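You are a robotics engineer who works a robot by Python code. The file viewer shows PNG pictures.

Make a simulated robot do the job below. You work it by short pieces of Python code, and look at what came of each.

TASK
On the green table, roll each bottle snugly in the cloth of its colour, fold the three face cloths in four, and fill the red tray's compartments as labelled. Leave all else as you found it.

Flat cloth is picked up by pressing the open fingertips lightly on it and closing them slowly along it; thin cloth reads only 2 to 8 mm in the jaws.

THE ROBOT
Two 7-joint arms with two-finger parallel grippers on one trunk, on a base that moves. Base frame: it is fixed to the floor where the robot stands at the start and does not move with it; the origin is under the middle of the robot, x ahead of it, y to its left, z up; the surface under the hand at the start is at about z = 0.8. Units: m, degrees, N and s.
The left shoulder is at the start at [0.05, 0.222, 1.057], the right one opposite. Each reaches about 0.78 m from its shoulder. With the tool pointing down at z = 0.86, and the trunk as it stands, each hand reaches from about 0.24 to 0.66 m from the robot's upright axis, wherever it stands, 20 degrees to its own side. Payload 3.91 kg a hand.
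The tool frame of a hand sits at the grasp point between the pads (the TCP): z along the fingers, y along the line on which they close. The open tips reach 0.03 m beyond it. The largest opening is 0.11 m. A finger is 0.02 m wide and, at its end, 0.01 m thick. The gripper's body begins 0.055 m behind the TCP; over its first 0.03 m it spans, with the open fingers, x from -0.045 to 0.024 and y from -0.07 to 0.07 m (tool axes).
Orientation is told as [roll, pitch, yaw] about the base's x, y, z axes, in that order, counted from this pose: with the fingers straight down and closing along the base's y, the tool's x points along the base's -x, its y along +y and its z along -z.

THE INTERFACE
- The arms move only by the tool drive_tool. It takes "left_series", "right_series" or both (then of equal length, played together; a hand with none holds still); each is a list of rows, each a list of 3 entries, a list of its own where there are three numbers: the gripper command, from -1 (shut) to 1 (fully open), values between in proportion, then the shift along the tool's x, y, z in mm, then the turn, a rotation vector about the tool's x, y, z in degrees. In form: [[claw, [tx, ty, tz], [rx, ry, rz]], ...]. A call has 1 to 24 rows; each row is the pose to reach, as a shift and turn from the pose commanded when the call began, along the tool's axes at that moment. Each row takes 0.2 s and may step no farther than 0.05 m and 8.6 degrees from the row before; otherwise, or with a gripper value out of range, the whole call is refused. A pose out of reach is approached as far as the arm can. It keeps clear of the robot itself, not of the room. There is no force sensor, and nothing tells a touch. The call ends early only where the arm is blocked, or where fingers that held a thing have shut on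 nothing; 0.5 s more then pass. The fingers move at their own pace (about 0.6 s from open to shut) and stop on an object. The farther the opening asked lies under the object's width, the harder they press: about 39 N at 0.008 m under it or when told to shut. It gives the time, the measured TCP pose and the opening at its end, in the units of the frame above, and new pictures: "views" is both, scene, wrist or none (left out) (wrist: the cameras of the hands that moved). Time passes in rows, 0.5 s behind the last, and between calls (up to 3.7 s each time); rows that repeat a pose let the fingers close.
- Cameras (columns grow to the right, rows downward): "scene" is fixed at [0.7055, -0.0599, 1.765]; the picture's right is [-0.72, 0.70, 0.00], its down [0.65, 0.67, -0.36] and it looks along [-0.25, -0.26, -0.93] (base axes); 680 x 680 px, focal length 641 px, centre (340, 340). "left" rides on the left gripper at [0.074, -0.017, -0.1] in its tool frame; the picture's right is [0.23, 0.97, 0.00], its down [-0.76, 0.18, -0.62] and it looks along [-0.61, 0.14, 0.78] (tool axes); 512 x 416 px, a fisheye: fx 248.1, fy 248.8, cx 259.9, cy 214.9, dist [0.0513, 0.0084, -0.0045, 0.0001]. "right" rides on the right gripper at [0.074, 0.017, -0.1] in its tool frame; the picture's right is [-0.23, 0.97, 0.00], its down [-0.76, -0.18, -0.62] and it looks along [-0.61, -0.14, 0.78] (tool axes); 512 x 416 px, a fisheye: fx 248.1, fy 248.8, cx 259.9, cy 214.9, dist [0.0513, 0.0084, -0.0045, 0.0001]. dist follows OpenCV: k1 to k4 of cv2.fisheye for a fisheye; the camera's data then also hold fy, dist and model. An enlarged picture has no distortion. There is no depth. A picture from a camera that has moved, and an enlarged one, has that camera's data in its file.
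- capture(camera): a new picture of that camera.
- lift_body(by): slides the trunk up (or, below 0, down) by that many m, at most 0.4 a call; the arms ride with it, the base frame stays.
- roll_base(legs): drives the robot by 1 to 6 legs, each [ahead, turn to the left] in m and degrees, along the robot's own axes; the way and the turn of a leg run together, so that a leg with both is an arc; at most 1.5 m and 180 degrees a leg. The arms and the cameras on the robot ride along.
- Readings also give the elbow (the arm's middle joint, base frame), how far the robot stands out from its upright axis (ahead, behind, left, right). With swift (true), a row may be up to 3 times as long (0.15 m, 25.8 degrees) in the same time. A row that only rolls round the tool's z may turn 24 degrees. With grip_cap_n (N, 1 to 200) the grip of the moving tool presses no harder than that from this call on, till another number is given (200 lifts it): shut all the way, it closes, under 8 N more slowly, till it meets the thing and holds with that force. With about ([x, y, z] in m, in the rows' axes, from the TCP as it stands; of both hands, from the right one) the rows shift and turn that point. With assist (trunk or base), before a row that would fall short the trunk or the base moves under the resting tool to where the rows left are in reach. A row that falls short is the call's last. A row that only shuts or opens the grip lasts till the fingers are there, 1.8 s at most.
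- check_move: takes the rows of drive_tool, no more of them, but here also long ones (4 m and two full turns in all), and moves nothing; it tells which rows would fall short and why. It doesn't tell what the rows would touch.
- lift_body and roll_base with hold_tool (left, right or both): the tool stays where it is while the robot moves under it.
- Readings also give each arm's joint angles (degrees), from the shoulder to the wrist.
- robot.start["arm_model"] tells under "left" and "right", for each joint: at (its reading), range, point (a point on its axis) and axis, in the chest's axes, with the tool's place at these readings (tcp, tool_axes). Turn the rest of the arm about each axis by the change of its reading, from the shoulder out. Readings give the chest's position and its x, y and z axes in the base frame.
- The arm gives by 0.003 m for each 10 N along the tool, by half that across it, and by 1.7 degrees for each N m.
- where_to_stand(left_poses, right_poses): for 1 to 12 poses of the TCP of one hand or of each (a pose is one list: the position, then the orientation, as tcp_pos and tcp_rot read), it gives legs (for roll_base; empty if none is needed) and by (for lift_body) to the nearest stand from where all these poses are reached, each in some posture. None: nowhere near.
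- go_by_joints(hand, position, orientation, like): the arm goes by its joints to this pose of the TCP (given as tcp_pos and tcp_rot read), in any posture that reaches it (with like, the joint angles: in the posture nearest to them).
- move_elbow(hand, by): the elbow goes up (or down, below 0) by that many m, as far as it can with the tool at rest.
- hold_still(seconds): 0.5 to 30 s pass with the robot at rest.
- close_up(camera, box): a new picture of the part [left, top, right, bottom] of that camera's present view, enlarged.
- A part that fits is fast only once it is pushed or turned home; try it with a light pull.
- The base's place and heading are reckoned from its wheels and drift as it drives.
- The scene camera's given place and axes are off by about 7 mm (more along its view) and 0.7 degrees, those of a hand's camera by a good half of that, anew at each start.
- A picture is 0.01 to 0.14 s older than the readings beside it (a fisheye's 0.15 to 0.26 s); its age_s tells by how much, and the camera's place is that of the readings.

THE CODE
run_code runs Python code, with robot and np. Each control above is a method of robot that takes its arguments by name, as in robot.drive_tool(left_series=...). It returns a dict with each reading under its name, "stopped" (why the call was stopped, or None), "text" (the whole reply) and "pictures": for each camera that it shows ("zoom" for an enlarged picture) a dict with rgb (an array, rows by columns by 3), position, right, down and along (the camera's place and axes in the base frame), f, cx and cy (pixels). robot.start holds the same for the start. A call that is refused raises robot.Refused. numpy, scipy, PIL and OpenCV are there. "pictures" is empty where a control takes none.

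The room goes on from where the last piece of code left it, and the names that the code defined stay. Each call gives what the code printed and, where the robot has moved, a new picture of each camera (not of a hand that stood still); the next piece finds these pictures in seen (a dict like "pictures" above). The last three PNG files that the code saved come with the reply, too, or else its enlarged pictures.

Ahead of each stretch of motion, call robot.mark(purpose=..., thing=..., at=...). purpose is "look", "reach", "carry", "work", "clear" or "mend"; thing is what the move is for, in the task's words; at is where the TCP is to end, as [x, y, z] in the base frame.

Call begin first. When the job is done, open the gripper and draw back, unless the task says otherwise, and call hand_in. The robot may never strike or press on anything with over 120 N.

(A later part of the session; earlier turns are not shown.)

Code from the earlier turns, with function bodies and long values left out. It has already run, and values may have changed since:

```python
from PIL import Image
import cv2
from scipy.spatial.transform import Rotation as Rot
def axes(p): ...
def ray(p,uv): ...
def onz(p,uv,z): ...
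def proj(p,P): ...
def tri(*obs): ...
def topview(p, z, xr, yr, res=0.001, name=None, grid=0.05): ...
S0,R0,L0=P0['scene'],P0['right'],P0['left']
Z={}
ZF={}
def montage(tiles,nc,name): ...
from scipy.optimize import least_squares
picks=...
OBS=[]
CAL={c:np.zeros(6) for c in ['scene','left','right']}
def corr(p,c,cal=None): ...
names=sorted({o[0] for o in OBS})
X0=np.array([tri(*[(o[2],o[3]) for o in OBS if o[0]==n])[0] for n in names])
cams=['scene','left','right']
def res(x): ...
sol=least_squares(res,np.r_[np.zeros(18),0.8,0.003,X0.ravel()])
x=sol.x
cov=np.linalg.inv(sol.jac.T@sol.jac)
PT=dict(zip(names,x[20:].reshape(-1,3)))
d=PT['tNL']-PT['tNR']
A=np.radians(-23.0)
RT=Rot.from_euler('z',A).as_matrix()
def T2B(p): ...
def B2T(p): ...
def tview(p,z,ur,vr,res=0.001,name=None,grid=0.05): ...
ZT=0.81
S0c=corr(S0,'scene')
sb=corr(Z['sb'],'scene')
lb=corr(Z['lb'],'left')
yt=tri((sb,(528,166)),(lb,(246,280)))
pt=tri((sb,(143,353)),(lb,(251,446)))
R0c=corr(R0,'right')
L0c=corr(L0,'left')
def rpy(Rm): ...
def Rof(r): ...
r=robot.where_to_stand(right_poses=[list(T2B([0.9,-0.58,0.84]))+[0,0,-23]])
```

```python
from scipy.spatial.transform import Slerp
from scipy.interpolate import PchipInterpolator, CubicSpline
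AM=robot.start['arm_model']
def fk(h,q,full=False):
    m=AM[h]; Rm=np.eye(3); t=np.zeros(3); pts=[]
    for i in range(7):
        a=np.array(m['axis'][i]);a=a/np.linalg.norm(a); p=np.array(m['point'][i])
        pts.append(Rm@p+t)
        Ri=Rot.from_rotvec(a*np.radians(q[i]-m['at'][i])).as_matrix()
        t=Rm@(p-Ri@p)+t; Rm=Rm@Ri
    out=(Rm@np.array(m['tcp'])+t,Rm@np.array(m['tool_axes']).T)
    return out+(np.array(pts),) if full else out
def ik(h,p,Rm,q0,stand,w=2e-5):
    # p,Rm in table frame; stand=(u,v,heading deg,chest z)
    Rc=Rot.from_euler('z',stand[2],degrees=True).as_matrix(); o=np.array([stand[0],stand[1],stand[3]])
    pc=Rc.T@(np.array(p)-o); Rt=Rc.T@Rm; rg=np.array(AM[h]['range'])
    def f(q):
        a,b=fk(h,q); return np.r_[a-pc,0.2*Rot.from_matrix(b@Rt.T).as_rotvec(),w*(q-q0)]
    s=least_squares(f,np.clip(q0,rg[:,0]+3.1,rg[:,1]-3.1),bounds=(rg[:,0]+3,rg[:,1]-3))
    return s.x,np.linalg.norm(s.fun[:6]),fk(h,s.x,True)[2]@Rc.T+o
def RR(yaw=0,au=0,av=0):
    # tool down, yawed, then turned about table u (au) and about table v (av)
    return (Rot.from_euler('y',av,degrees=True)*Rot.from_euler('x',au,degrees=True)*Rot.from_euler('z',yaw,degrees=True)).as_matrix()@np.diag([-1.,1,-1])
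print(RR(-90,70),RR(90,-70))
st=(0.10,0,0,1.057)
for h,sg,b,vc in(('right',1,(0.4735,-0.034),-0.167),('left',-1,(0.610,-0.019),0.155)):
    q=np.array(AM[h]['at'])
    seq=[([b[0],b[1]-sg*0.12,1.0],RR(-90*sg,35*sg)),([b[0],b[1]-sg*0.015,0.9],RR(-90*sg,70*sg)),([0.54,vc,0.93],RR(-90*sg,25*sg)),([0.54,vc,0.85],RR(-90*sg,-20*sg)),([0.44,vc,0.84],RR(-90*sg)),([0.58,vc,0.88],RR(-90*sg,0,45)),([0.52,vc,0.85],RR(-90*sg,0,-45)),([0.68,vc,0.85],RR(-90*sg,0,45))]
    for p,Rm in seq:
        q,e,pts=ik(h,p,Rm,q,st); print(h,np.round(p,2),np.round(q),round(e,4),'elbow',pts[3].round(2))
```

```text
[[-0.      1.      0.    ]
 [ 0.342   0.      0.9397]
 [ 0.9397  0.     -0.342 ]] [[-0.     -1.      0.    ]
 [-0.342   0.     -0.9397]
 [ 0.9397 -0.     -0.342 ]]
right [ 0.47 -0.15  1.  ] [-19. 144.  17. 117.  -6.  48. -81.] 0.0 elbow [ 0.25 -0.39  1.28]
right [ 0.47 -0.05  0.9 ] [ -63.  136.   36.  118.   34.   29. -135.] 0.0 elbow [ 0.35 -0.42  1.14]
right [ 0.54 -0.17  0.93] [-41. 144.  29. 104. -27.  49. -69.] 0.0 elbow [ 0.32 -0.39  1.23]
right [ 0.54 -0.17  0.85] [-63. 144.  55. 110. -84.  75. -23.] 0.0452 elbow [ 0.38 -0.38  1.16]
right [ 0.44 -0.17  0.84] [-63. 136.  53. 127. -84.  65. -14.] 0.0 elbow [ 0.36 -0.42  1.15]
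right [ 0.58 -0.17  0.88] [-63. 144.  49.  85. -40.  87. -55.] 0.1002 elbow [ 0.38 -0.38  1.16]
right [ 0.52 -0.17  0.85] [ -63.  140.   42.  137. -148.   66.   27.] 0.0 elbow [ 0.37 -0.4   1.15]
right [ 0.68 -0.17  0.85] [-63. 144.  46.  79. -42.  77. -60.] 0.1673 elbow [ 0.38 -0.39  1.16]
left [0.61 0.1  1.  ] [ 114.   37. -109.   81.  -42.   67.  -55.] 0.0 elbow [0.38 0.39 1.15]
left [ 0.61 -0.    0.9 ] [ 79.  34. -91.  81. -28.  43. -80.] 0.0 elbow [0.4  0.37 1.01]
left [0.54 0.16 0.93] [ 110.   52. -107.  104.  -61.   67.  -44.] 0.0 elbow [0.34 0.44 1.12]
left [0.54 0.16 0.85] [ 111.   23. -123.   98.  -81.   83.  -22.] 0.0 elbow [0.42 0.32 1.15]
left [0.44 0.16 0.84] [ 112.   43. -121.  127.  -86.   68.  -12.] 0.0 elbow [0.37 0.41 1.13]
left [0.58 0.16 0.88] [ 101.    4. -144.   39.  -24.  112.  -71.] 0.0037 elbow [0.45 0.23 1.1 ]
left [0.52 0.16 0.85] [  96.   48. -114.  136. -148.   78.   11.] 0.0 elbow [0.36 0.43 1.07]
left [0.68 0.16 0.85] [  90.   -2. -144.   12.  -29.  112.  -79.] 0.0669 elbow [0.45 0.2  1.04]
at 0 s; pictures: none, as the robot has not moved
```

```python
def iks(h,p,Rm,st,n=25,seed=0):
    rg=np.array(AM[h]['range']); rs=np.random.RandomState(seed); out=[]
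    for _ in range(n):
        q,e,pts=ik(h,p,Rm,rs.uniform(rg[:,0],rg[:,1]),st,w=1e-6)
        if e<0.002: out.append((min((q-rg[:,0]).min(),(rg[:,1]-q).min()),q,pts[3]))
    out.sort(key=lambda a:-a[0]); return out
for m,q,el in iks('right',[0.54,-0.167,0.85],RR(-90),(0.12,0,0,1.12))[:8]: print(round(m),q.round(),el.round(2))
for st in[(0.12,0,0,1.057),(0.12,0,0,1.15)]:
  print(st)
  for h,sg,b,vc,q in(('right',1,(0.4735,-0.034),-0.167,np.array([70,50,90,100,60,60,-100.])),('left',-1,(0.610,-0.019),0.155,np.array(AM['left']['at']))):
    seq=[([b[0],b[1]-sg*0.12,1.0],RR(-90*sg,35*sg)),([b[0],b[1]-sg*0.015,0.9],RR(-90*sg,70*sg)),([0.54,vc,0.93],RR(-90*sg,25*sg)),([0.54,vc,0.85],RR(-90*sg,-20*sg)),([0.44,vc,0.84],RR(-90*sg)),([0.58,vc,0.88],RR(-90*sg,0,45)),([0.52,vc,0.85],RR(-90*sg,0,-45)),([0.56,vc,0.85],RR(-90*sg,0,45))]
    for p,Rm in seq:
        q,e,pts=ik(h,p,Rm,q,st); print(h,np.round(p,2),np.round(q),round(e,4),'elbow',pts[3].round(2))
```

```text
38 [  91.   42. -106.  106.  -94.   75.  -25.] [ 0.4  -0.41  1.12]
36 [  94.   42. -111.  106.  -92.   72.  -25.] [ 0.4  -0.41  1.13]
29 [ 100.   40. -118.  106.  -89.   67.  -25.] [ 0.41 -0.4   1.15]
14 [  55.   39.  -61.  106. -114.  101.  -32.] [ 0.37 -0.4   0.99]
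3 [  44.   32.  -45.  106. -125.  112.  -38.] [ 0.36 -0.37  0.94]
3 [  44.   32.  -45.  106.   55. -112.  142.] [ 0.36 -0.37  0.94]
3 [  44.   32.  -45.  106. -125.  112.  -38.] [ 0.36 -0.37  0.94]
3 [  44.   32.  -45.  106.   55. -112.  142.] [ 0.36 -0.37  0.94]
(0.12, 0, 0, 1.057)
right [ 0.47 -0.15  1.  ] [ 151.  -20.  144.  118.   64.   91. -151.] 0.0439 elbow [ 0.32 -0.13  1.3 ]
right [ 0.47 -0.05  0.9 ] [ 117.  -20.  144.  113.   91.  112. -169.] 0.0882 elbow [ 0.43 -0.13  1.17]
right [ 0.54 -0.17  0.93] [ 134.  -20.  144.  102.   67.   83. -146.] 0.0454 elbow [ 0.38 -0.13  1.24]
right [ 0.54 -0.17  0.85] [ 112.  -20.  144.   67.   37.   79. -108.] 0.1372 elbow [ 0.44 -0.13  1.15]
right [ 0.44 -0.17  0.84] [ 132.  -20.  144.  127.   74.   62. -169.] 0.1117 elbow [ 0.39 -0.13  1.23]
right [ 0.58 -0.17  0.88] [ 104.  -20.  144.   48.   36.  112. -101.] 0.0035 elbow [ 0.45 -0.13  1.11]
right [ 0.52 -0.17  0.85] [ 132.  -20.  144.  118.   93.   60. -169.] 0.1519 elbow [ 0.39 -0.13  1.24]
right [ 0.56 -0.17  0.85] [ 101.  -20.  144.   50.   36.  109. -102.] 0.0153 elbow [ 0.45 -0.13  1.1 ]
left [0.61 0.1  1.  ] [ 116.   39. -110.   87.  -43.   65.  -53.] 0.0 elbow [0.39 0.4  1.16]
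left [ 0.61 -0.    0.9 ] [ 80.  37. -92.  87. -29.  39. -79.] 0.0 elbow [0.42 0.38 1.01]
left [0.54 0.16 0.93] [ 110.   54. -106.  109.  -63.   67.  -41.] 0.0 elbow [0.35 0.45 1.12]
left [0.54 0.16 0.85] [ 111.   24. -122.  104.  -82.   83.  -18.] 0.0 elbow [0.43 0.33 1.15]
left [0.44 0.16 0.84] [ 112.   45. -120.  131.  -87.   69.   -8.] 0.0 elbow [0.38 0.42 1.13]
left [0.58 0.16 0.88] [  99.   13. -126.   49.  -38.  112.  -61.] 0.0001 elbow [0.46 0.27 1.09]
left [0.52 0.16 0.85] [  89.   50. -108.  140. -151.   83.   10.] 0.0 elbow [0.38 0.44 1.05]
left [0.56 0.16 0.85] [  91.   20. -108.   57.  -53.  112.  -52.] 0.0001 elbow [0.46 0.3  1.05]
(0.12, 0, 0, 1.15)
right [ 0.47 -0.15  1.  ] [ 135.  -20.  144.  121.   75.   85. -165.] 0.0446 elbow [ 0.38 -0.13  1.34]
right [ 0.47 -0.05  0.9 ] [  96.  -20.  144.   97.  101.  112. -169.] 0.0771 elbow [ 0.45 -0.13  1.16]
right [ 0.54 -0.17  0.93] [ 120.  -20.  144.  101.   78.   77. -154.] 0.0446 elbow [ 0.42 -0.13  1.28]
right [ 0.54 -0.17  0.85] [ 93. -20. 144.  49.  32.  77. -93.] 0.1275 elbow [ 0.45 -0.13  1.15]
right [ 0.44 -0.17  0.84] [ 110.  -20.  144.  115.   84.   62. -169.] 0.1129 elbow [ 0.44 -0.13  1.23]
right [ 0.58 -0.17  0.88] [  90.  -20.  135.   40.   44.  107. -100.] 0.0 elbow [ 0.45 -0.13  1.14]
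right [ 0.52 -0.17  0.85] [ 112.  -20.  144.  105.  103.   58. -169.] 0.1615 elbow [ 0.44 -0.13  1.24]
right [ 0.56 -0.17  0.85] [  91.  -20.  144.   47.   38.   99. -100.] 0.0006 elbow [ 0.45 -0.13  1.14]
left [0.61 0.1  1.  ] [ 108.   40. -114.   91.  -47.   54.  -56.] 0.0 elbow [0.4  0.4  1.21]
left [ 0.61 -0.    0.9 ] [ 67.  33. -90.  78. -30.  40. -91.] 0.0 elbow [0.41 0.37 1.05]
left [0.54 0.16 0.93] [  95.   54. -106.  109.  -74.   59.  -42.] 0.0 elbow [0.36 0.45 1.16]
left [0.54 0.16 0.85] [  96.   24. -121.   99.  -94.   80.  -15.] 0.0 elbow [0.45 0.33 1.17]
left [0.44 0.16 0.84] [  93.   43. -121.  126. -105.   66.   -5.] 0.0 elbow [0.4  0.41 1.15]
left [0.58 0.16 0.88] [  82.   12. -107.   39.  -60.  112.  -62.] 0.0001 elbow [0.46 0.26 1.1 ]
left [0.52 0.16 0.85] [ 102.   28. -144.  131. -161.   72.   42.] 0.0053 elbow [0.44 0.35 1.19]
left [0.56 0.16 0.85] [ 74.  16. -94.  46. -72. 112. -57.] 0.0001 elbow [0.45 0.28 1.07]
at 0 s; pictures: none, as the robot has not moved
```

```python
a=robot.close_up(camera='scene',box=[355,70,515,230])['pictures']['zoom']
b=robot.close_up(camera='left',box=[40,130,200,290])['pictures']['zoom']
c=robot.close_up(camera='left',box=[310,160,470,320])['pictures']['zoom']
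Z['fl']=b;Z['fr']=c;Z['fs']=a
```

```text
at 0 s; pictures: 044_zoom.png, 045_zoom.png, 046_zoom.png
```

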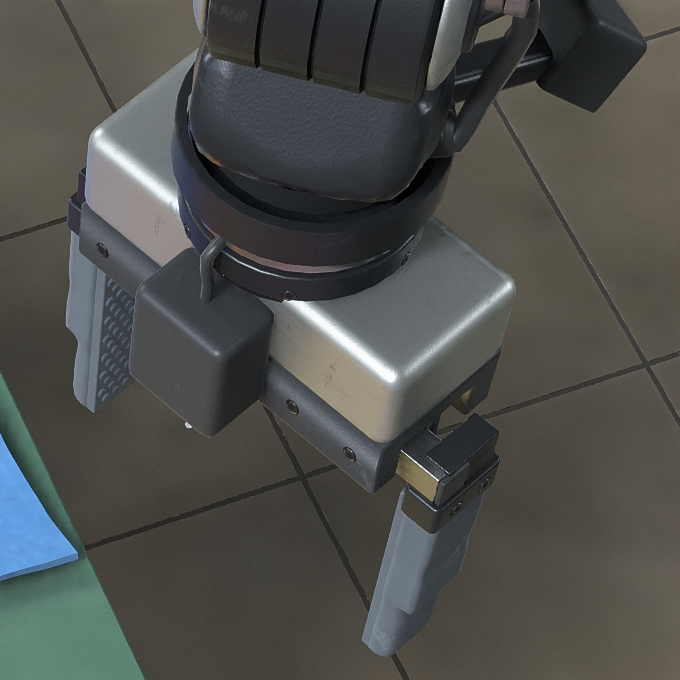

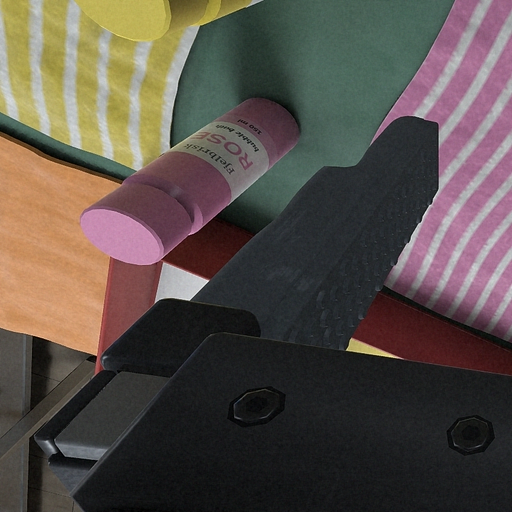

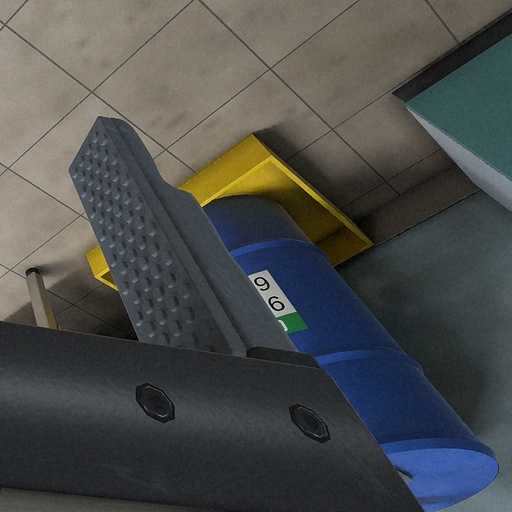

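```python
def intool(p,hand,rd):
    Rm=Rof(rd[hand+'_tcp_rot']); o=np.array(rd[hand+'_tcp_pos']); q=dict(p)
    q['position']=Rm.T@(np.array(p['position'])-o)
    for k in('right','down','along'): q[k]=Rm.T@np.array(p[k])
    return q
def onx(p,uv,x):
    o,d=ray(p,uv); return o+d*(x-o[0])/d[0]
for k,pts in(('fl',[(400,117),(420,117),(438,124),(356,166),(326,167),(190,298),(258,318)]),('fr',[(99,117),(122,119),(160,178),(196,197),(297,349),(230,352)])):
    q=intool(Z[k],'left',robot.start)
    for uv in pts: print(k,uv,onx(q,uv,0.01))
q=intool(Z['fr'],'left',robot.start); print(onx(q,(69,168),-0.01))
print('right camera housing',[ (Rof(robot.start['right_tcp_rot']).T@(onz(corr(Z['fs'],'scene'),uv,1.225)-robot.start['right_tcp_pos'])).round(3) for uv in [(645,45),(590,112),(540,85)]])
```

```text
fl (400, 117) [ 0.01   -0.0627  0.0241]
fl (420, 117) [ 0.01   -0.0587  0.0262]
fl (438, 124) [ 0.01   -0.054   0.0246]
fl (356, 166) [ 0.01   -0.0627 -0.0008]
fl (326, 167) [ 0.01   -0.0674 -0.0033]
fl (190, 298) [ 0.01   -0.0683 -0.0426]
fl (258, 318) [ 0.01   -0.0585 -0.0443]
fr (99, 117) [0.01   0.0546 0.0242]
fr (122, 119) [0.01   0.0619 0.0258]
fr (160, 178) [0.01   0.0624 0.0005]
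fr (196, 197) [ 0.01    0.0693 -0.0045]
fr (297, 349) [ 0.01    0.069  -0.0444]
fr (230, 352) [ 0.01    0.0545 -0.0472]
[-0.01    0.0563  0.0279]
right camera housing [array([ 0.089,  0.037, -0.12 ]), array([ 0.063,  0.042, -0.12 ]), array([ 0.06 ,  0.027, -0.12 ])]
at 0 s; pictures: none, as the robot has not moved
```

```python
robot.mark(purpose='reach',thing='pink bottle',at=[float(x) for x in T2B([0.61,0.0,0.9])])
RD=robot.roll_base(legs=[[0.065,-23.0]])
print(RD['text'])
```

```text
clock: 1.8
left_tcp_pos: [0.4341, -0.173, 1.0897]
left_tcp_rot: [0.0, -0.1, -22.7]
left_grip_width: 0.11
left_joint angles: [125.8, 10.4, -95.0, 79.6, -55.7, 97.9, -109.9]
left_elbow: [0.431, 0.111, 1.229]
right_tcp_pos: [0.2156, -0.4524, 1.1044]
right_tcp_rot: [0.2, 0.1, -22.8]
right_grip_width: 0.11
right_joint angles: [3.9, 123.0, 22.8, 108.7, -49.2, 101.1, -151.3]
right_elbow: [-0.065, -0.466, 1.226]
trunk travel left (down, up): [-0.299, 0.184]
robot x, y, heading: [0.0649, -0.0128, -22.8]
stands out: [0.45, 0.29, 0.32, 0.54]
chest position: [0.0634, -0.013, 1.0568]
chest axes: [[0.9227, -0.3855, 0.0], [0.3855, 0.9227, 0.0002], [0.0, -0.0002, 1.0]]
at 2 s; pictures: scene, right, left
```

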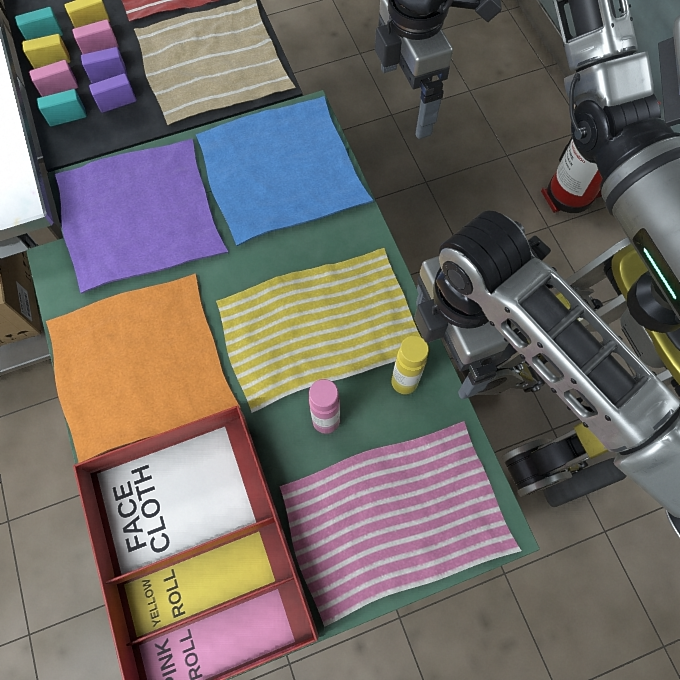

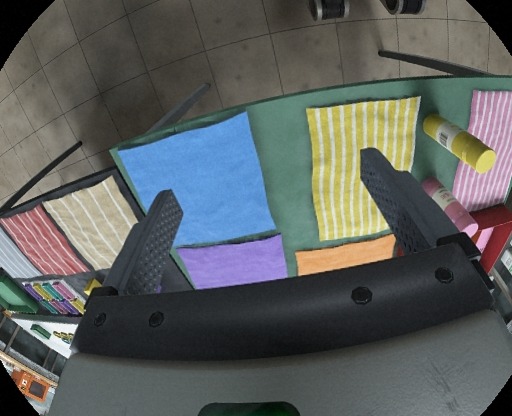

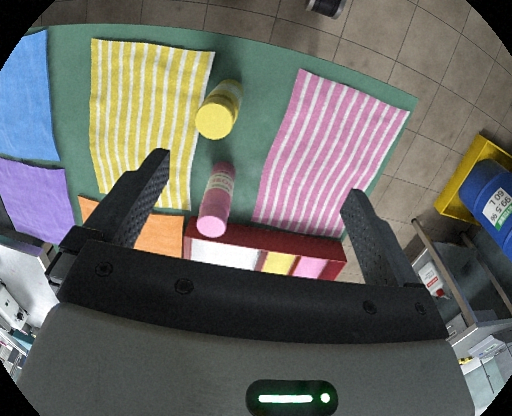

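```python
def tiles_at(cam,pic,pts,h=14,size=250):
    out={};tl=[]
    W,H=(680,680) if cam=='scene' else (512,416)
    for n,P in pts.items():
        u,v=proj(corr(pic,cam),P)
        u=int(min(max(u,h),W-h)); v=int(min(max(v,h),H-h))
        p=robot.close_up(camera=cam,box=[u-h,v-h,u+h,v+h])['pictures']['zoom']; out[n]=p
        im=cv2.resize(p['rgb'],(size,size),interpolation=cv2.INTER_AREA).copy()
        a,b=proj(corr(p,cam),P)*size/p['rgb'].shape[0]
        cv2.circle(im,(int(a),int(b)),7,(255,0,0),1)
        cv2.putText(im,'%s %s %d,%d'%(n,cam[0],a,b),(4,size-5),0,0.45,(255,255,255),1); tl.append(im)
    return out,tl
P1=dict(seen)
ZL1,t1=tiles_at('left',seen['left'],{n:PT[n] for n in['yNR','yNL','yFR','yFL','pNR','pNL','tNL','bNL']})
ZR1,t2=tiles_at('right',seen['right'],{n:PT[n] for n in['yNR','yNL','yFR','pNR','bNL','bNR','tNR','oNR']})
montage(t1,4,'m1.png');montage(t2,4,'m2.png')
```

```text
at 2 s; pictures: m1.png, m2.png
```

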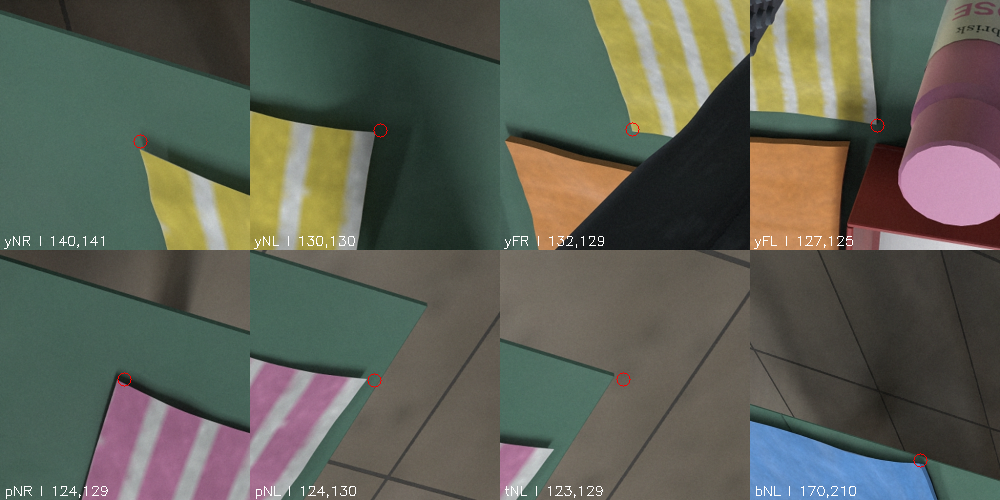

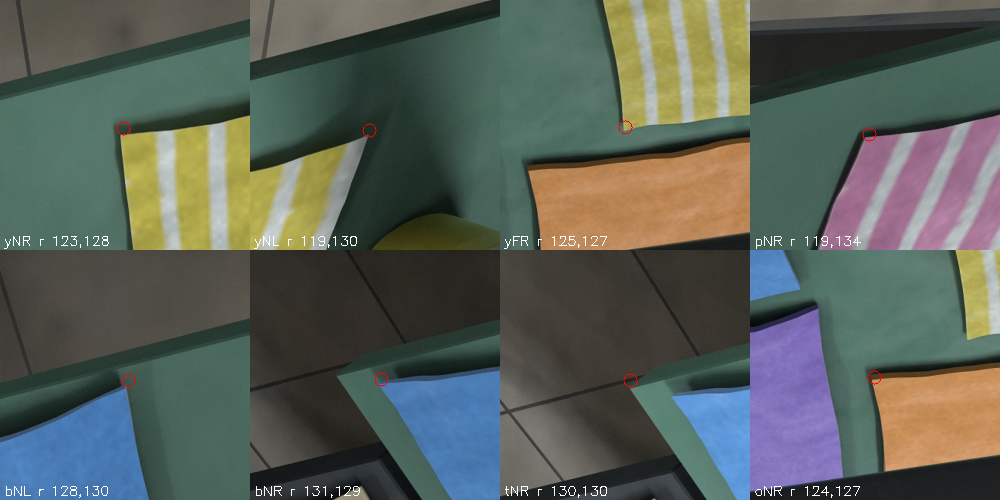

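```python
OBS=[o+(0,) for o in OBS if len(o)==4]
def addobs(Zs,cam,pk,ep,size=250):
    for n,(u,v) in pk.items():
        p=Zs[n]; s_=p['rgb'].shape[0]/size; OBS.append((n,cam,p,((u+.5)*s_,(v+.5)*s_),ep))
addobs(ZL1,'left',dict(yNR=(140,148),yNL=(124,132),yFR=(133,131),yFL=(127,123),pNR=(119,127),pNL=(117,129),tNL=(114,125),bNL=(168,213)),1)
addobs(ZR1,'right',dict(yNR=(120,134),yNL=(118,134),yFR=(124,131),pNR=(114,137),bNL=(124,137),bNR=(132,132),tNR=(129,136),oNR=(123,129)),1)
def bundle(extra_z=None):
    global PT,DR
    names=sorted({o[0] for o in OBS}); ne=max(o[4] for o in OBS)
    X0=np.array([PT[n] if n in PT else tri(*[(o[2],o[3]) for o in OBS if o[0]==n])[0] for n in names])
    base=[(n,c,np.array(p['position']),axes(p),axes(p)@ray(p,uv)[1],ep) for n,c,p,uv,ep in OBS]
    def res(x):
        cal={c:x[6*i:6*i+6] for i,c in enumerate(cams)}; dr=np.vstack([np.zeros(3),x[20:20+3*ne].reshape(-1,3)]); X=x[20+3*ne:].reshape(-1,3); r=[]
        Rc={c:Rot.from_rotvec(cal[c][3:]).as_matrix() for c in cams}; Rd=[Rot.from_euler('z',d[2]).as_matrix() for d in dr]
        for n,c,o,M,dc,ep in base:
            o=o+M.T@cal[c][:3]; d=M.T@Rc[c]@dc
            if c!='scene': o=Rd[ep]@o+[dr[ep,0],dr[ep,1],0]; d=Rd[ep]@d
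            e=X[names.index(n)]-o; e=e-d*(e@d); r+=list(e/0.0007)
        for c in cams:
            k=1 if c=='scene' else 0.55
            r+=list(cal[c][:3]/(np.array([.004,.004,.007])*k))+list(cal[c][3:]/np.radians(0.45*k))
        for i,n in enumerate(names):
            if n in('tNR','tNL'): r.append((X[i,2]-x[18])/0.0005)
            elif n[0] in 'yp' and n[1] in 'NF': r.append((X[i,2]-x[18]-x[19])/0.001)
        r.append((x[19]-0.003)/0.003)
        if extra_z: r.append((x[18]-extra_z)/0.0005)
        r+=list((dr[1:]/[0.004,0.004,0.005]).ravel())
        return np.array(r)
    sol=least_squares(res,np.r_[np.concatenate([CAL[c] for c in cams]),0.81,0.003,np.zeros(3*ne),X0.ravel()])
    x=sol.x; cov=np.linalg.inv(sol.jac.T@sol.jac); print('cost',sol.cost,'z',x[18:20],'sd',np.sqrt(cov[18,18]))
    for i,c in enumerate(cams): CAL[c]=x[6*i:6*i+6]; print(c,CAL[c][:3],np.degrees(CAL[c][3:]))
    DR=np.vstack([np.zeros(3),x[20:20+3*ne].reshape(-1,3)]); print('drift',DR)
    PT=dict(zip(names,x[20+3*ne:].reshape(-1,3)))
    return x[18]
ZT=bundle()
for n in PT: print(n,B2T(PT[n]))
sb=corr(Z['sb'],'scene'); lb=corr(Z['lb'],'left')
yt=tri((sb,(528,166)),(lb,(246,280))); pt=tri((sb,(143,353)),(lb,(251,446)))
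print('yellow top',B2T(yt[0]),yt[1],'pink top',B2T(pt[0]),pt[1])
```

```text
cost 19.695210390336833 z [0.8089 0.0042] sd 0.003906676414580522
scene [-0.0011 -0.0012 -0.0006] [ 0.3537 -0.31   -0.1942]
left [ 0.0001  0.     -0.0034] [-0.2365  0.1195 -0.0577]
right [ 0.0006 -0.0005  0.0031] [ 0.0314 -0.0937  0.1746]
drift [[ 0.      0.      0.    ]
 [ 0.0003  0.0024 -0.0028]]
bNL [ 0.3971 -0.356   0.8174]
bNR [ 0.3976 -0.5999  0.8186]
oNR [ 0.7263 -0.3283  0.817 ]
pFL [0.7116 0.2509 0.8131]
pNL [0.4171 0.2572 0.8127]
pNR [0.4133 0.0577 0.8124]
tNL [0.3915 0.2653 0.8089]
tNR [ 0.3915 -0.6233  0.8088]
tray [ 0.7257 -0.0689  0.8721]
yFL [ 0.7114 -0.0705  0.8115]
yFR [ 0.7087 -0.2701  0.8137]
yNL [ 0.4175 -0.064   0.815 ]
yNR [ 0.4136 -0.2642  0.813 ]
yellow top [ 0.4733 -0.0338  0.9546] [0.0007, 0.0007] pink top [ 0.6096 -0.0186  0.9564] [0.0005, 0.0005]
at 2 s; pictures: none, as the robot has not moved
```

```python
DRIFT=DR[1].copy()
def _W():
    Rd=Rot.from_euler('z',DRIFT[2]).as_matrix(); return RT.T@Rd, RT.T@np.array([DRIFT[0],DRIFT[1],0])
def toT(p): M,t=_W(); return M@np.asarray(p,float)+t
def fromT(p): M,t=_W(); return M.T@(np.asarray(p,float)-t)
def picT(p,c):
    q=corr(p,c)
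    M,t=(RT.T,np.zeros(3)) if c=='scene' else _W()
    q['position']=M@q['position']+t
    for k in('right','down','along'): q[k]=M@q[k]
    return q
def meas(h,rd=None):
    rd=rd or RD; return toT(rd[h+'_tcp_pos']),_W()[0]@Rof(rd[h+'_tcp_rot'])
CMD={}
GR={'left':0.11,'right':0.11}
def sync(hs=('left','right')):
    for h in hs: CMD[h]=meas(h)
sync()
def gen(h,keys,start=None):
    # keys: (pos,R,opening,rows); smooth through the keys
    p0,R0_=start or CMD[h]
    ts=np.cumsum([0]+[k[3] for k in keys])
    V=[np.r_[p0,0,0,0,GR[h]]]+[np.r_[k[0],Rot.from_matrix(R0_.T@k[1]).as_rotvec(),k[2]] for k in keys]
    f=PchipInterpolator(ts,np.array(V))
    return [(v[:3],R0_@Rot.from_rotvec(v[3:6]).as_matrix(),float(v[6])) for v in f(np.arange(1,ts[-1]+1))]
def torows(h,poses):
    p0,R0_=CMD[h]
    return [[float(np.clip(g/0.055-1,-1,1)),[float(x) for x in R0_.T@(p-p0)*1000],[float(x) for x in Rot.from_matrix(R0_.T@Rm).as_rotvec(degrees=True)]] for p,Rm,g in poses]
def steps(h,poses):
    P=[CMD[h]+(0,)]+list(poses)
    return (round(max(np.linalg.norm(a[0]-b[0]) for a,b in zip(P,P[1:])),4),round(max(np.degrees(Rot.from_matrix(a[1].T@b[1]).magnitude()) for a,b in zip(P,P[1:])),2),len(poses))
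def chk(**hp):
    for h,ps in hp.items(): print(h,'max step',steps(h,ps))
    r=robot.check_move(**{h+'_series':torows(h,ps) for h,ps in hp.items()}); print(r['text'])
def report(hs):
    for h in hs:
        p,Rm=meas(h); print(h,'at',p,'err mm',((p-CMD[h][0])*1000).round(1),'deg',Rot.from_matrix(Rm@CMD[h][1].T).as_rotvec(degrees=True).round(1),'grip',RD[h+'_grip_width'],'q',RD[h+'_joint angles'],'elbow',toT(RD[h+'_elbow']).round(2))
    print('t',RD['clock'],'chest',toT(RD['chest position']).round(3),'stopped',RD['stopped'])
def go(left=None,right=None,**kw):
    global RD
    hp={h:ps for h,ps in(('left',left),('right',right)) if ps}
    RD=robot.drive_tool(**{h+'_series':torows(h,ps) for h,ps in hp.items()},**kw)
    for h,ps in hp.items(): CMD[h]=(np.array(ps[-1][0]),ps[-1][1]); GR[h]=ps[-1][2]
    report(hp)
    if RD['stopped']:
        print(RD['text']); sync(hp); raise RuntimeError('stopped')
    return RD
def mark(purpose,thing,p): robot.mark(purpose=purpose,thing=thing,at=[round(float(x),4) for x in fromT(p)])
print(CMD)
PB=np.array([0.6098,-0.0188,ZT+0.08]); Rg=RR(90,-70)
pre=PB-0.09*Rg[:,2]
ps=gen('left',[([0.565,0.10,1.02],RR(55,-28),0.09,10),(pre,Rg,0.075,10)])
chk(left=ps)
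```

```text
{'left': (array([0.4666, 0.0114, 1.0897]), array([[-1.    , -0.0024,  0.0017],
       [-0.0024,  1.    ,  0.    ],
       [-0.0017, -0.    , -1.    ]])), 'right': (array([ 0.3736, -0.3309,  1.1044]), array([[-1.    , -0.0006, -0.0017],
       [-0.0007,  1.    ,  0.0035],
       [ 0.0017,  0.0035, -1.    ]]))}
left max step (np.float64(0.02), np.float64(7.21), 20)
every row is in reach
at 2 s; pictures: scene
```

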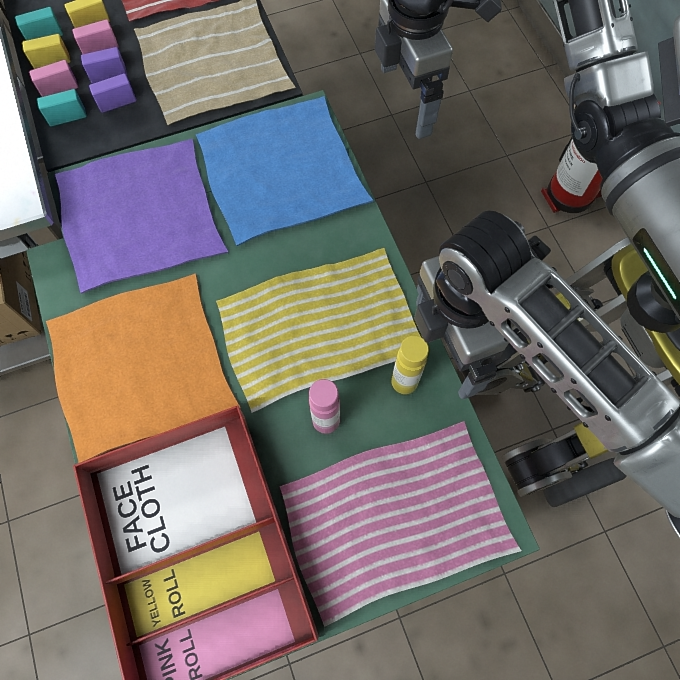

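```python
mark('reach','pink bottle',PB-0.016*Rg[:,2])
go(left=ps)
```

```text
left at [0.6099 0.0657 0.9194] err mm [ 0.1 -0.  -0.3] deg [-0.3 -0.   0. ] grip 0.0749 q [81.5, 35.0, -89.6, 69.9, -24.5, 54.9, -84.1] elbow [0.36 0.39 1.02]
t 6.3 chest [0.063 0.015 1.056] stopped None
at 6 s; pictures: scene, left
```

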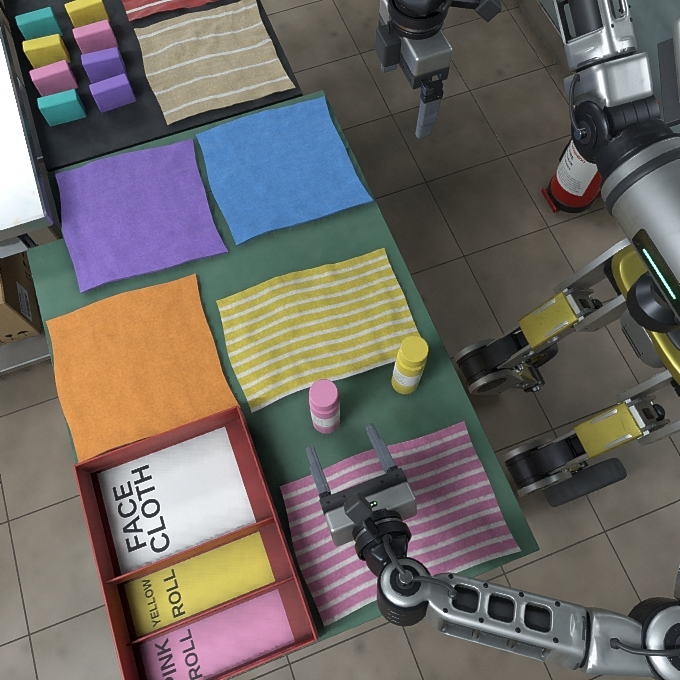

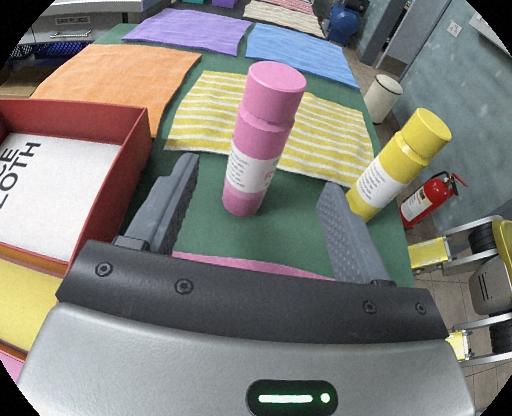

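```python
P2=dict(seen)
ZL2,t1=tiles_at('left',seen['left'],{n:PT[n] for n in['yNR','yFR','yFL','bNL','bNR','oNR','tray']},h=16)
montage(t1,4,'m1.png')
zb=robot.close_up(camera='left',box=[180,50,360,230])['pictures']['zoom']
q=picT(zb,'left'); im=zb['rgb'].copy()
for zz in(ZT,ZT+0.147):
    c=np.array([[PB[0]+r_*np.cos(a),PB[1]+r_*np.sin(a),zz] for a in np.linspace(0,6.3,24) for r_ in[0.021 if zz==ZT else 0.019]])
    for u,v in proj(q,c): cv2.circle(im,(int(u),int(v)),1,(255,255,0),-1)
Image.fromarray(im).save('b.png')
```

```text
at 6 s; pictures: m1.png, b.png
```

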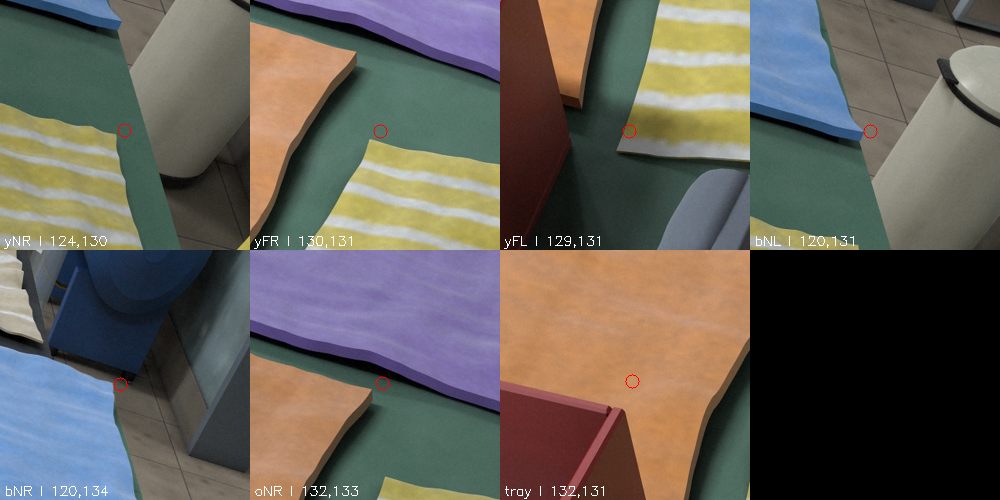

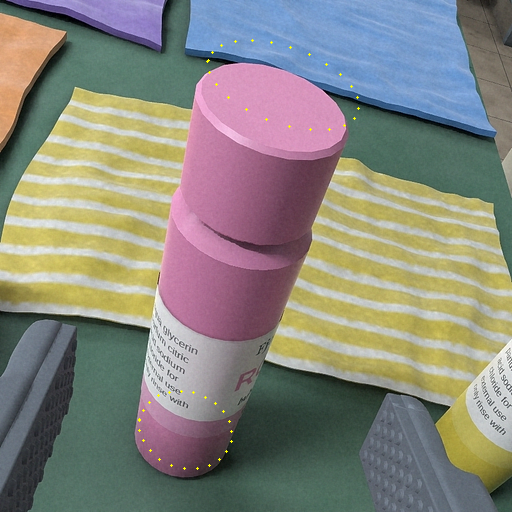

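```python
addobs(ZL2,'left',dict(yNR=(116,135),yFR=(120,139),yFL=(117,151),bNL=(112,132),bNR=(113,134),oNR=(122,140),tray=(116,159)),1)
OBS+= [('capP','scene',Z['sb'],(143,353),0),('capP','left',Z['lb'],(251,446),0),('capP','left',zb,(270,108),1),('capY','scene',Z['sb'],(528,166),0),('capY','left',Z['lb'],(246,280),0)]
ZT=bundle()
old={h:(fromT(CMD[h][0]),_W()[0].T@CMD[h][1]) for h in CMD}
DRIFT=DR[1].copy()
for h in CMD: CMD[h]=(toT(old[h][0]),_W()[0]@old[h][1])
for n in PT: print(n,B2T(PT[n]))
PB=B2T(PT['capP']); q=picT(zb,'left'); im=zb['rgb'].copy()
for zz in(ZT,PB[2]):
    c=np.array([[PB[0]+r_*np.cos(a),PB[1]+r_*np.sin(a),zz] for a in np.linspace(0,6.3,24) for r_ in[0.021 if zz==ZT else 0.019]])
    for u,v in proj(q,c): cv2.circle(im,(int(u),int(v)),1,(255,255,0),-1)
Image.fromarray(im).save('b.png')
for uv in[(236,252),(238,240),(232,275)]:
    o,d=ray(q,uv); t=(PB[1]+0.02-o[1])/d[1]; print(uv,o+t*d)
tview(corr(S0,'scene'),ZT+0.003,(0.36,0.76),(-0.32,0.30),0.0006,'top.png',0.05);
```

```text
cost 30.535306678574756 z [0.8056 0.0041] sd 0.002069609156294945
scene [-0.0031 -0.0005 -0.0023] [ 0.322  -0.1824 -0.2234]
left [ 0.0018 -0.0025 -0.0026] [-0.4089  0.1239 -0.0272]
right [ 0.0007 -0.0017  0.004 ] [ 0.1329 -0.0908  0.1664]
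drift [[ 0.      0.      0.    ]
 [-0.0003  0.0015 -0.0028]]
bNL [ 0.3964 -0.3565  0.8148]
bNR [ 0.3967 -0.601   0.8163]
capP [ 0.6102 -0.0185  0.9522]
capY [ 0.4727 -0.0338  0.9509]
oNR [ 0.7266 -0.3288  0.8136]
pFL [0.7124 0.2528 0.81  ]
pNL [0.4163 0.2591 0.8093]
pNR [0.4124 0.0587 0.8091]
tNL [0.3905 0.2673 0.8056]
tNR [ 0.3906 -0.6251  0.8056]
tray [ 0.7266 -0.0683  0.8676]
yFL [ 0.712  -0.0698  0.8076]
yFR [ 0.7089 -0.2705  0.8103]
yNL [ 0.4166 -0.0634  0.8116]
yNR [ 0.4127 -0.2645  0.8099]
(236, 252) [0.6109 0.0015 0.9244]
(238, 240) [0.6113 0.0015 0.9281]
(232, 275) [0.6103 0.0015 0.9168]
at 6 s; pictures: b.png, top.png
```

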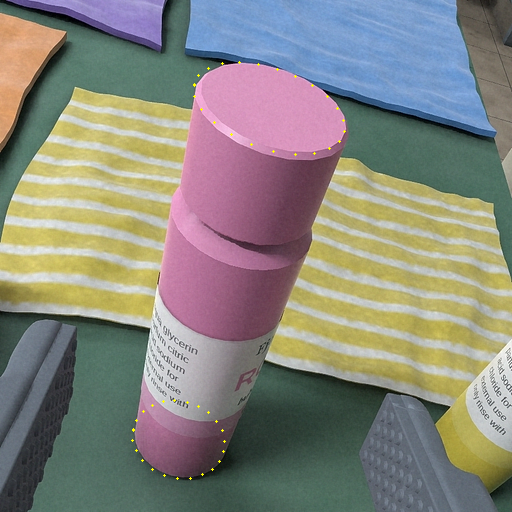

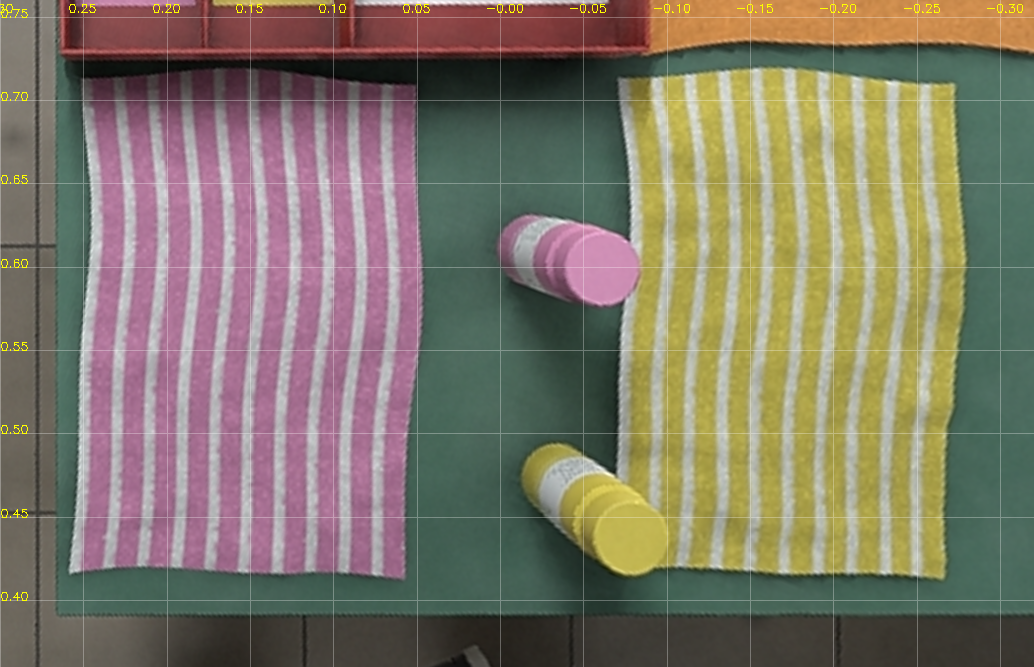

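```python
def RZ(a): return Rot.from_euler('z',a,degrees=True).as_matrix()
def K(C,Rm,g,n,d=0.016): return (np.array(C,float)-d*Rm[:,2],Rm,g,n)
C0=np.array([PB[0],PB[1],ZT+0.075])
ps=gen('left',[K(C0,Rg,0.062,6)])
ps+= [(ps[-1][0],Rg,0.0)]
go(left=ps,grip_cap_n=15)
assert 0.036<RD['left_grip_width']<0.046
Rl=RZ(-1)@RR(90,20)
mark('carry','pink bottle',K([0.538,0.152,0.829],Rl,0,0)[0])
ps=gen('left',[K([0.606,-0.003,0.912],RR(90,-62),0,4),K([0.56,0.11,0.905],RR(90,-12),0,8),K([0.538,0.152,0.85],Rl,0,6),K([0.538,0.152,0.829],Rl,0,5)])
print(steps('left',ps))
go(left=ps)
```

```text
left at [ 0.6108 -0.0034  0.8861] err mm [0.6 0.  0. ] deg [-0.1 -0.1 -0.1] grip 0.0411 q [77.9, 25.3, -89.7, 65.8, -26.7, 48.6, -84.4] elbow [0.38 0.35 1.  ]
t 9.3 chest [0.063 0.014 1.056] stopped None
(np.float64(0.0174), np.float64(7.34), 23)
left at [0.5382 0.1466 0.8438] err mm [ 0.2  0.1 -0.2] deg [0.  0.1 0.2] grip 0.0411 q [111.0, 14.1, -127.0, 86.5, -75.2, 79.4, -28.1] elbow [0.39 0.29 1.15]
t 14.4 chest [0.063 0.014 1.057] stopped None
at 14 s; pictures: scene, left
```

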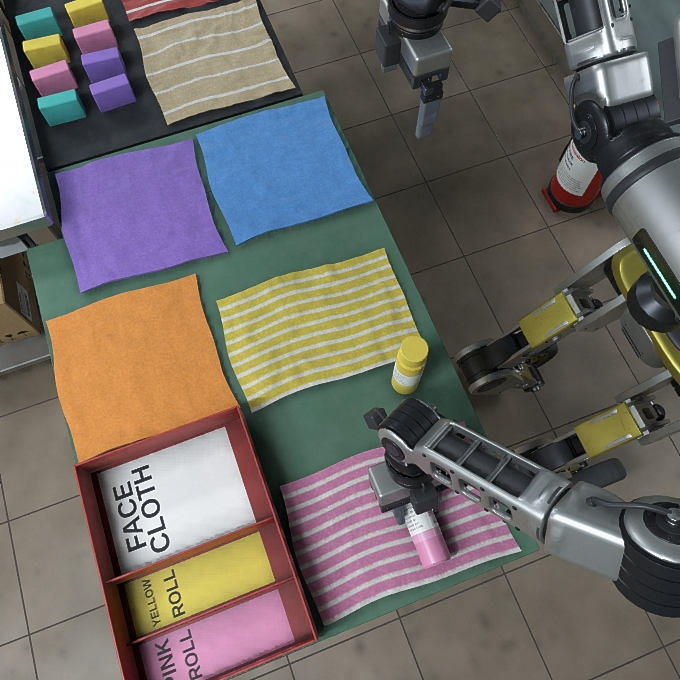

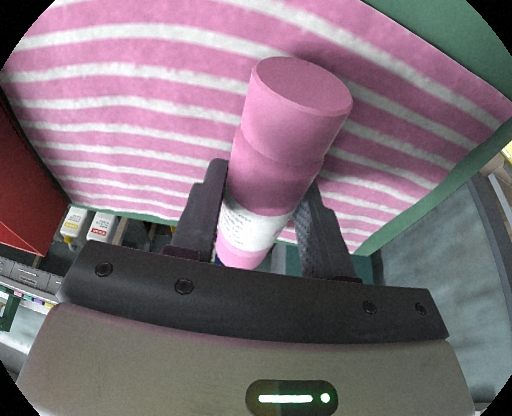

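```python
def tiles_T(cam,pic,pts,h=14,size=250):
    out={};tl=[]
    W,H=(680,680) if cam=='scene' else (512,416)
    for n,P in pts.items():
        u,v=proj(picT(pic,cam),P)
        u=int(min(max(u,h),W-h)); v=int(min(max(v,h),H-h))
        p=robot.close_up(camera=cam,box=[u-h,v-h,u+h,v+h])['pictures']['zoom']; out[n]=p
        im=cv2.resize(p['rgb'],(size,size),interpolation=cv2.INTER_AREA).copy()
        a,b=proj(picT(p,cam),P)*size/p['rgb'].shape[0]
        cv2.circle(im,(int(a),int(b)),7,(255,0,0),1)
        cv2.putText(im,'%s %s %d,%d'%(n,cam[0],a,b),(4,size-5),0,0.45,(255,255,255),1); tl.append(im)
    return out,tl
ZL3,t1=tiles_T('left',seen['left'],{n:B2T(PT[n]) for n in['pNR','pNL','tNL','pFL']},h=16)
montage(t1,4,'m1.png')
def zoom(cam,box,name):
    p=robot.close_up(camera=cam,box=box)['pictures']['zoom']; Image.fromarray(p['rgb']).save(name); return p
zoom('scene',[390,490,490,590],'a.png'); zoom('right',[440,70,512,170],'b.png');
```

```text
at 14 s; pictures: m1.png, a.png, b.png
```

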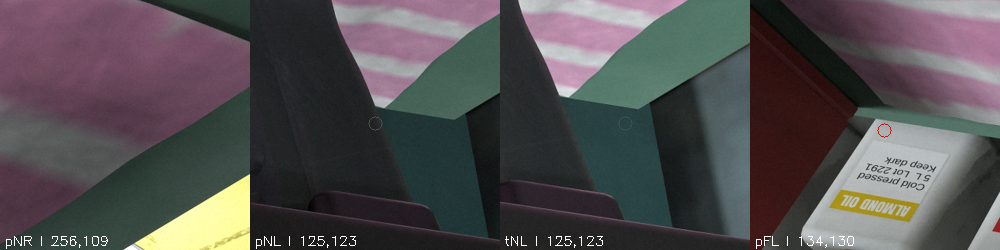

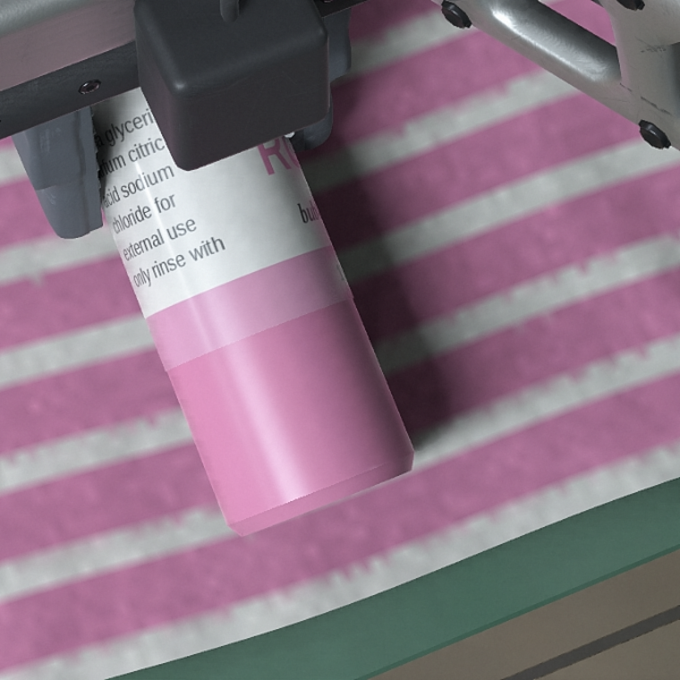

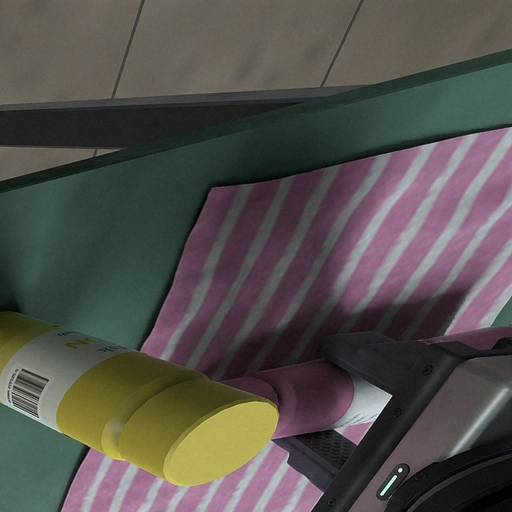

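```python
addobs(ZL3,'left',dict(tNL=(138,109),pNL=(134,106)),1)
def setdrift(d):
    global DRIFT
    old={h:(fromT(CMD[h][0]),_W()[0].T@CMD[h][1]) for h in CMD}
    DRIFT=np.array(d,float).copy()
    for h in CMD: CMD[h]=(toT(old[h][0]),_W()[0]@old[h][1])
ZT=bundle(); setdrift(DR[1])
for n in PT: print(n,B2T(PT[n]))
```

```text
cost 34.404427742788016 z [0.8012 0.0041] sd 0.000922084573257452
scene [-0.0049  0.0004 -0.0009] [ 0.3345 -0.3195 -0.128 ]
left [-0.0012 -0.003   0.0012] [-0.3872  0.0709  0.0038]
right [-0.0017 -0.0017  0.008 ] [ 0.1057 -0.1819  0.1789]
drift [[ 0.     0.     0.   ]
 [ 0.001  0.002 -0.003]]
bNL [ 0.3995 -0.3594  0.8106]
bNR [ 0.3996 -0.6048  0.812 ]
capP [ 0.6138 -0.0204  0.9486]
capY [ 0.4761 -0.0355  0.9475]
oNR [ 0.7307 -0.332   0.8096]
pFL [0.7168 0.2513 0.8056]
pNL [0.4202 0.258  0.8046]
pNR [0.416  0.057  0.8047]
tNL [0.3942 0.266  0.8012]
tNR [ 0.3934 -0.6291  0.8012]
tray [ 0.7307 -0.0707  0.8636]
yFL [ 0.7163 -0.0723  0.8033]
yFR [ 0.713  -0.2735  0.8061]
yNL [ 0.4201 -0.0655  0.8073]
yNR [ 0.4159 -0.2671  0.8057]
at 14 s; pictures: none, as the robot has not moved
```

```python
p,Rm=CMD['left']
go(left=gen('left',[(p+[0,0,-0.0055],Rm,0,3)]))
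```

```text
left at [0.5395 0.1476 0.8385] err mm [ 0.6  0.3 -0. ] deg [0.  0.1 0.2] grip 0.0411 q [110.3, 14.0, -127.2, 86.4, -75.6, 78.9, -28.0] elbow [0.39 0.29 1.15]
t 15.3 chest [0.064 0.015 1.057] stopped None
at 15 s; pictures: scene, left
```

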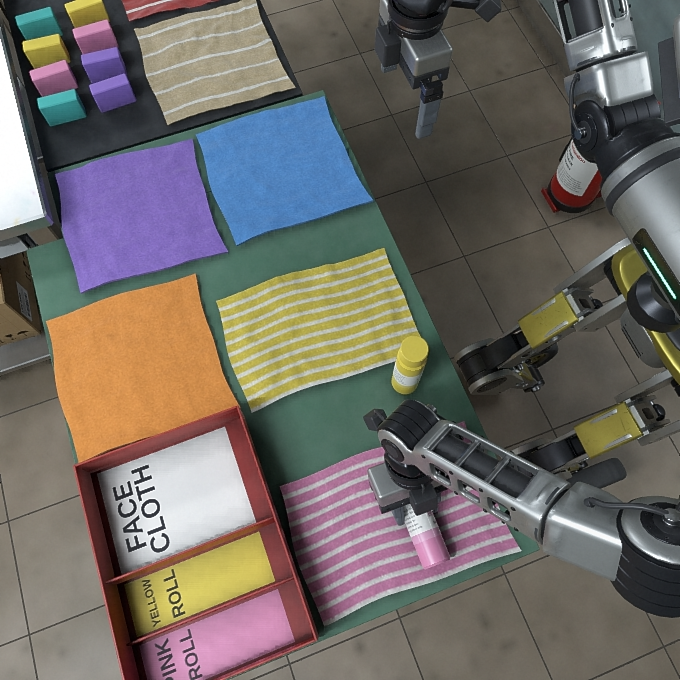

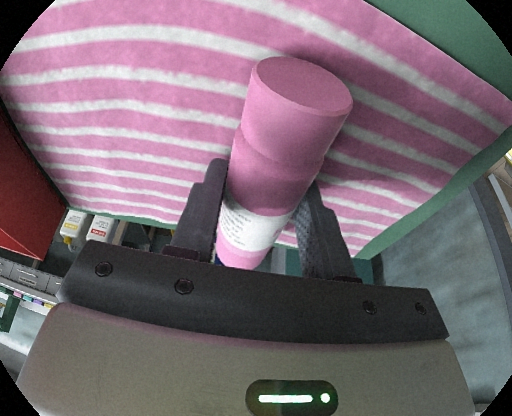

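```python
p,Rm=CMD['left']
Rv=RZ(-1)@RR(90)
mark('clear','pink bottle',p+[0,0,0.045])
ps=[(p,Rm,0.046),(p,Rm,0.051),(p,Rm,0.055)]
GR['left']=0.055
ps+=gen('left',[(p+[0,-0.006,0.045],RZ(-1)@RR(90,16),0.055,5)])
go(left=ps)
mark('reach','pink cloth',[0.45,0.158,0.832])
go(left=gen('left',[([0.475,0.155,0.885],RZ(-1)@RR(90,4),0.04,4),([0.450,0.158,0.845],Rv,0.036,4)]))
```

```text
left at [0.5385 0.141  0.8834] err mm [-0.4 -0.3 -0.1] deg [ 0.  -0.   0.1] grip 0.0551 q [114.5, 17.0, -123.2, 87.8, -72.2, 81.3, -30.2] elbow [0.38 0.31 1.17]
t 17.7 chest [0.064 0.015 1.057] stopped None
left at [0.4503 0.1584 0.845 ] err mm [0.3 0.4 0. ] deg [-0.1 -0.3 -0.1] grip 0.0359 q [115.3, 36.1, -124.4, 115.6, -78.8, 64.8, -20.3] elbow [0.34 0.4  1.15]
t 19.7 chest [0.064 0.015 1.057] stopped None
at 20 s; pictures: scene, left
```

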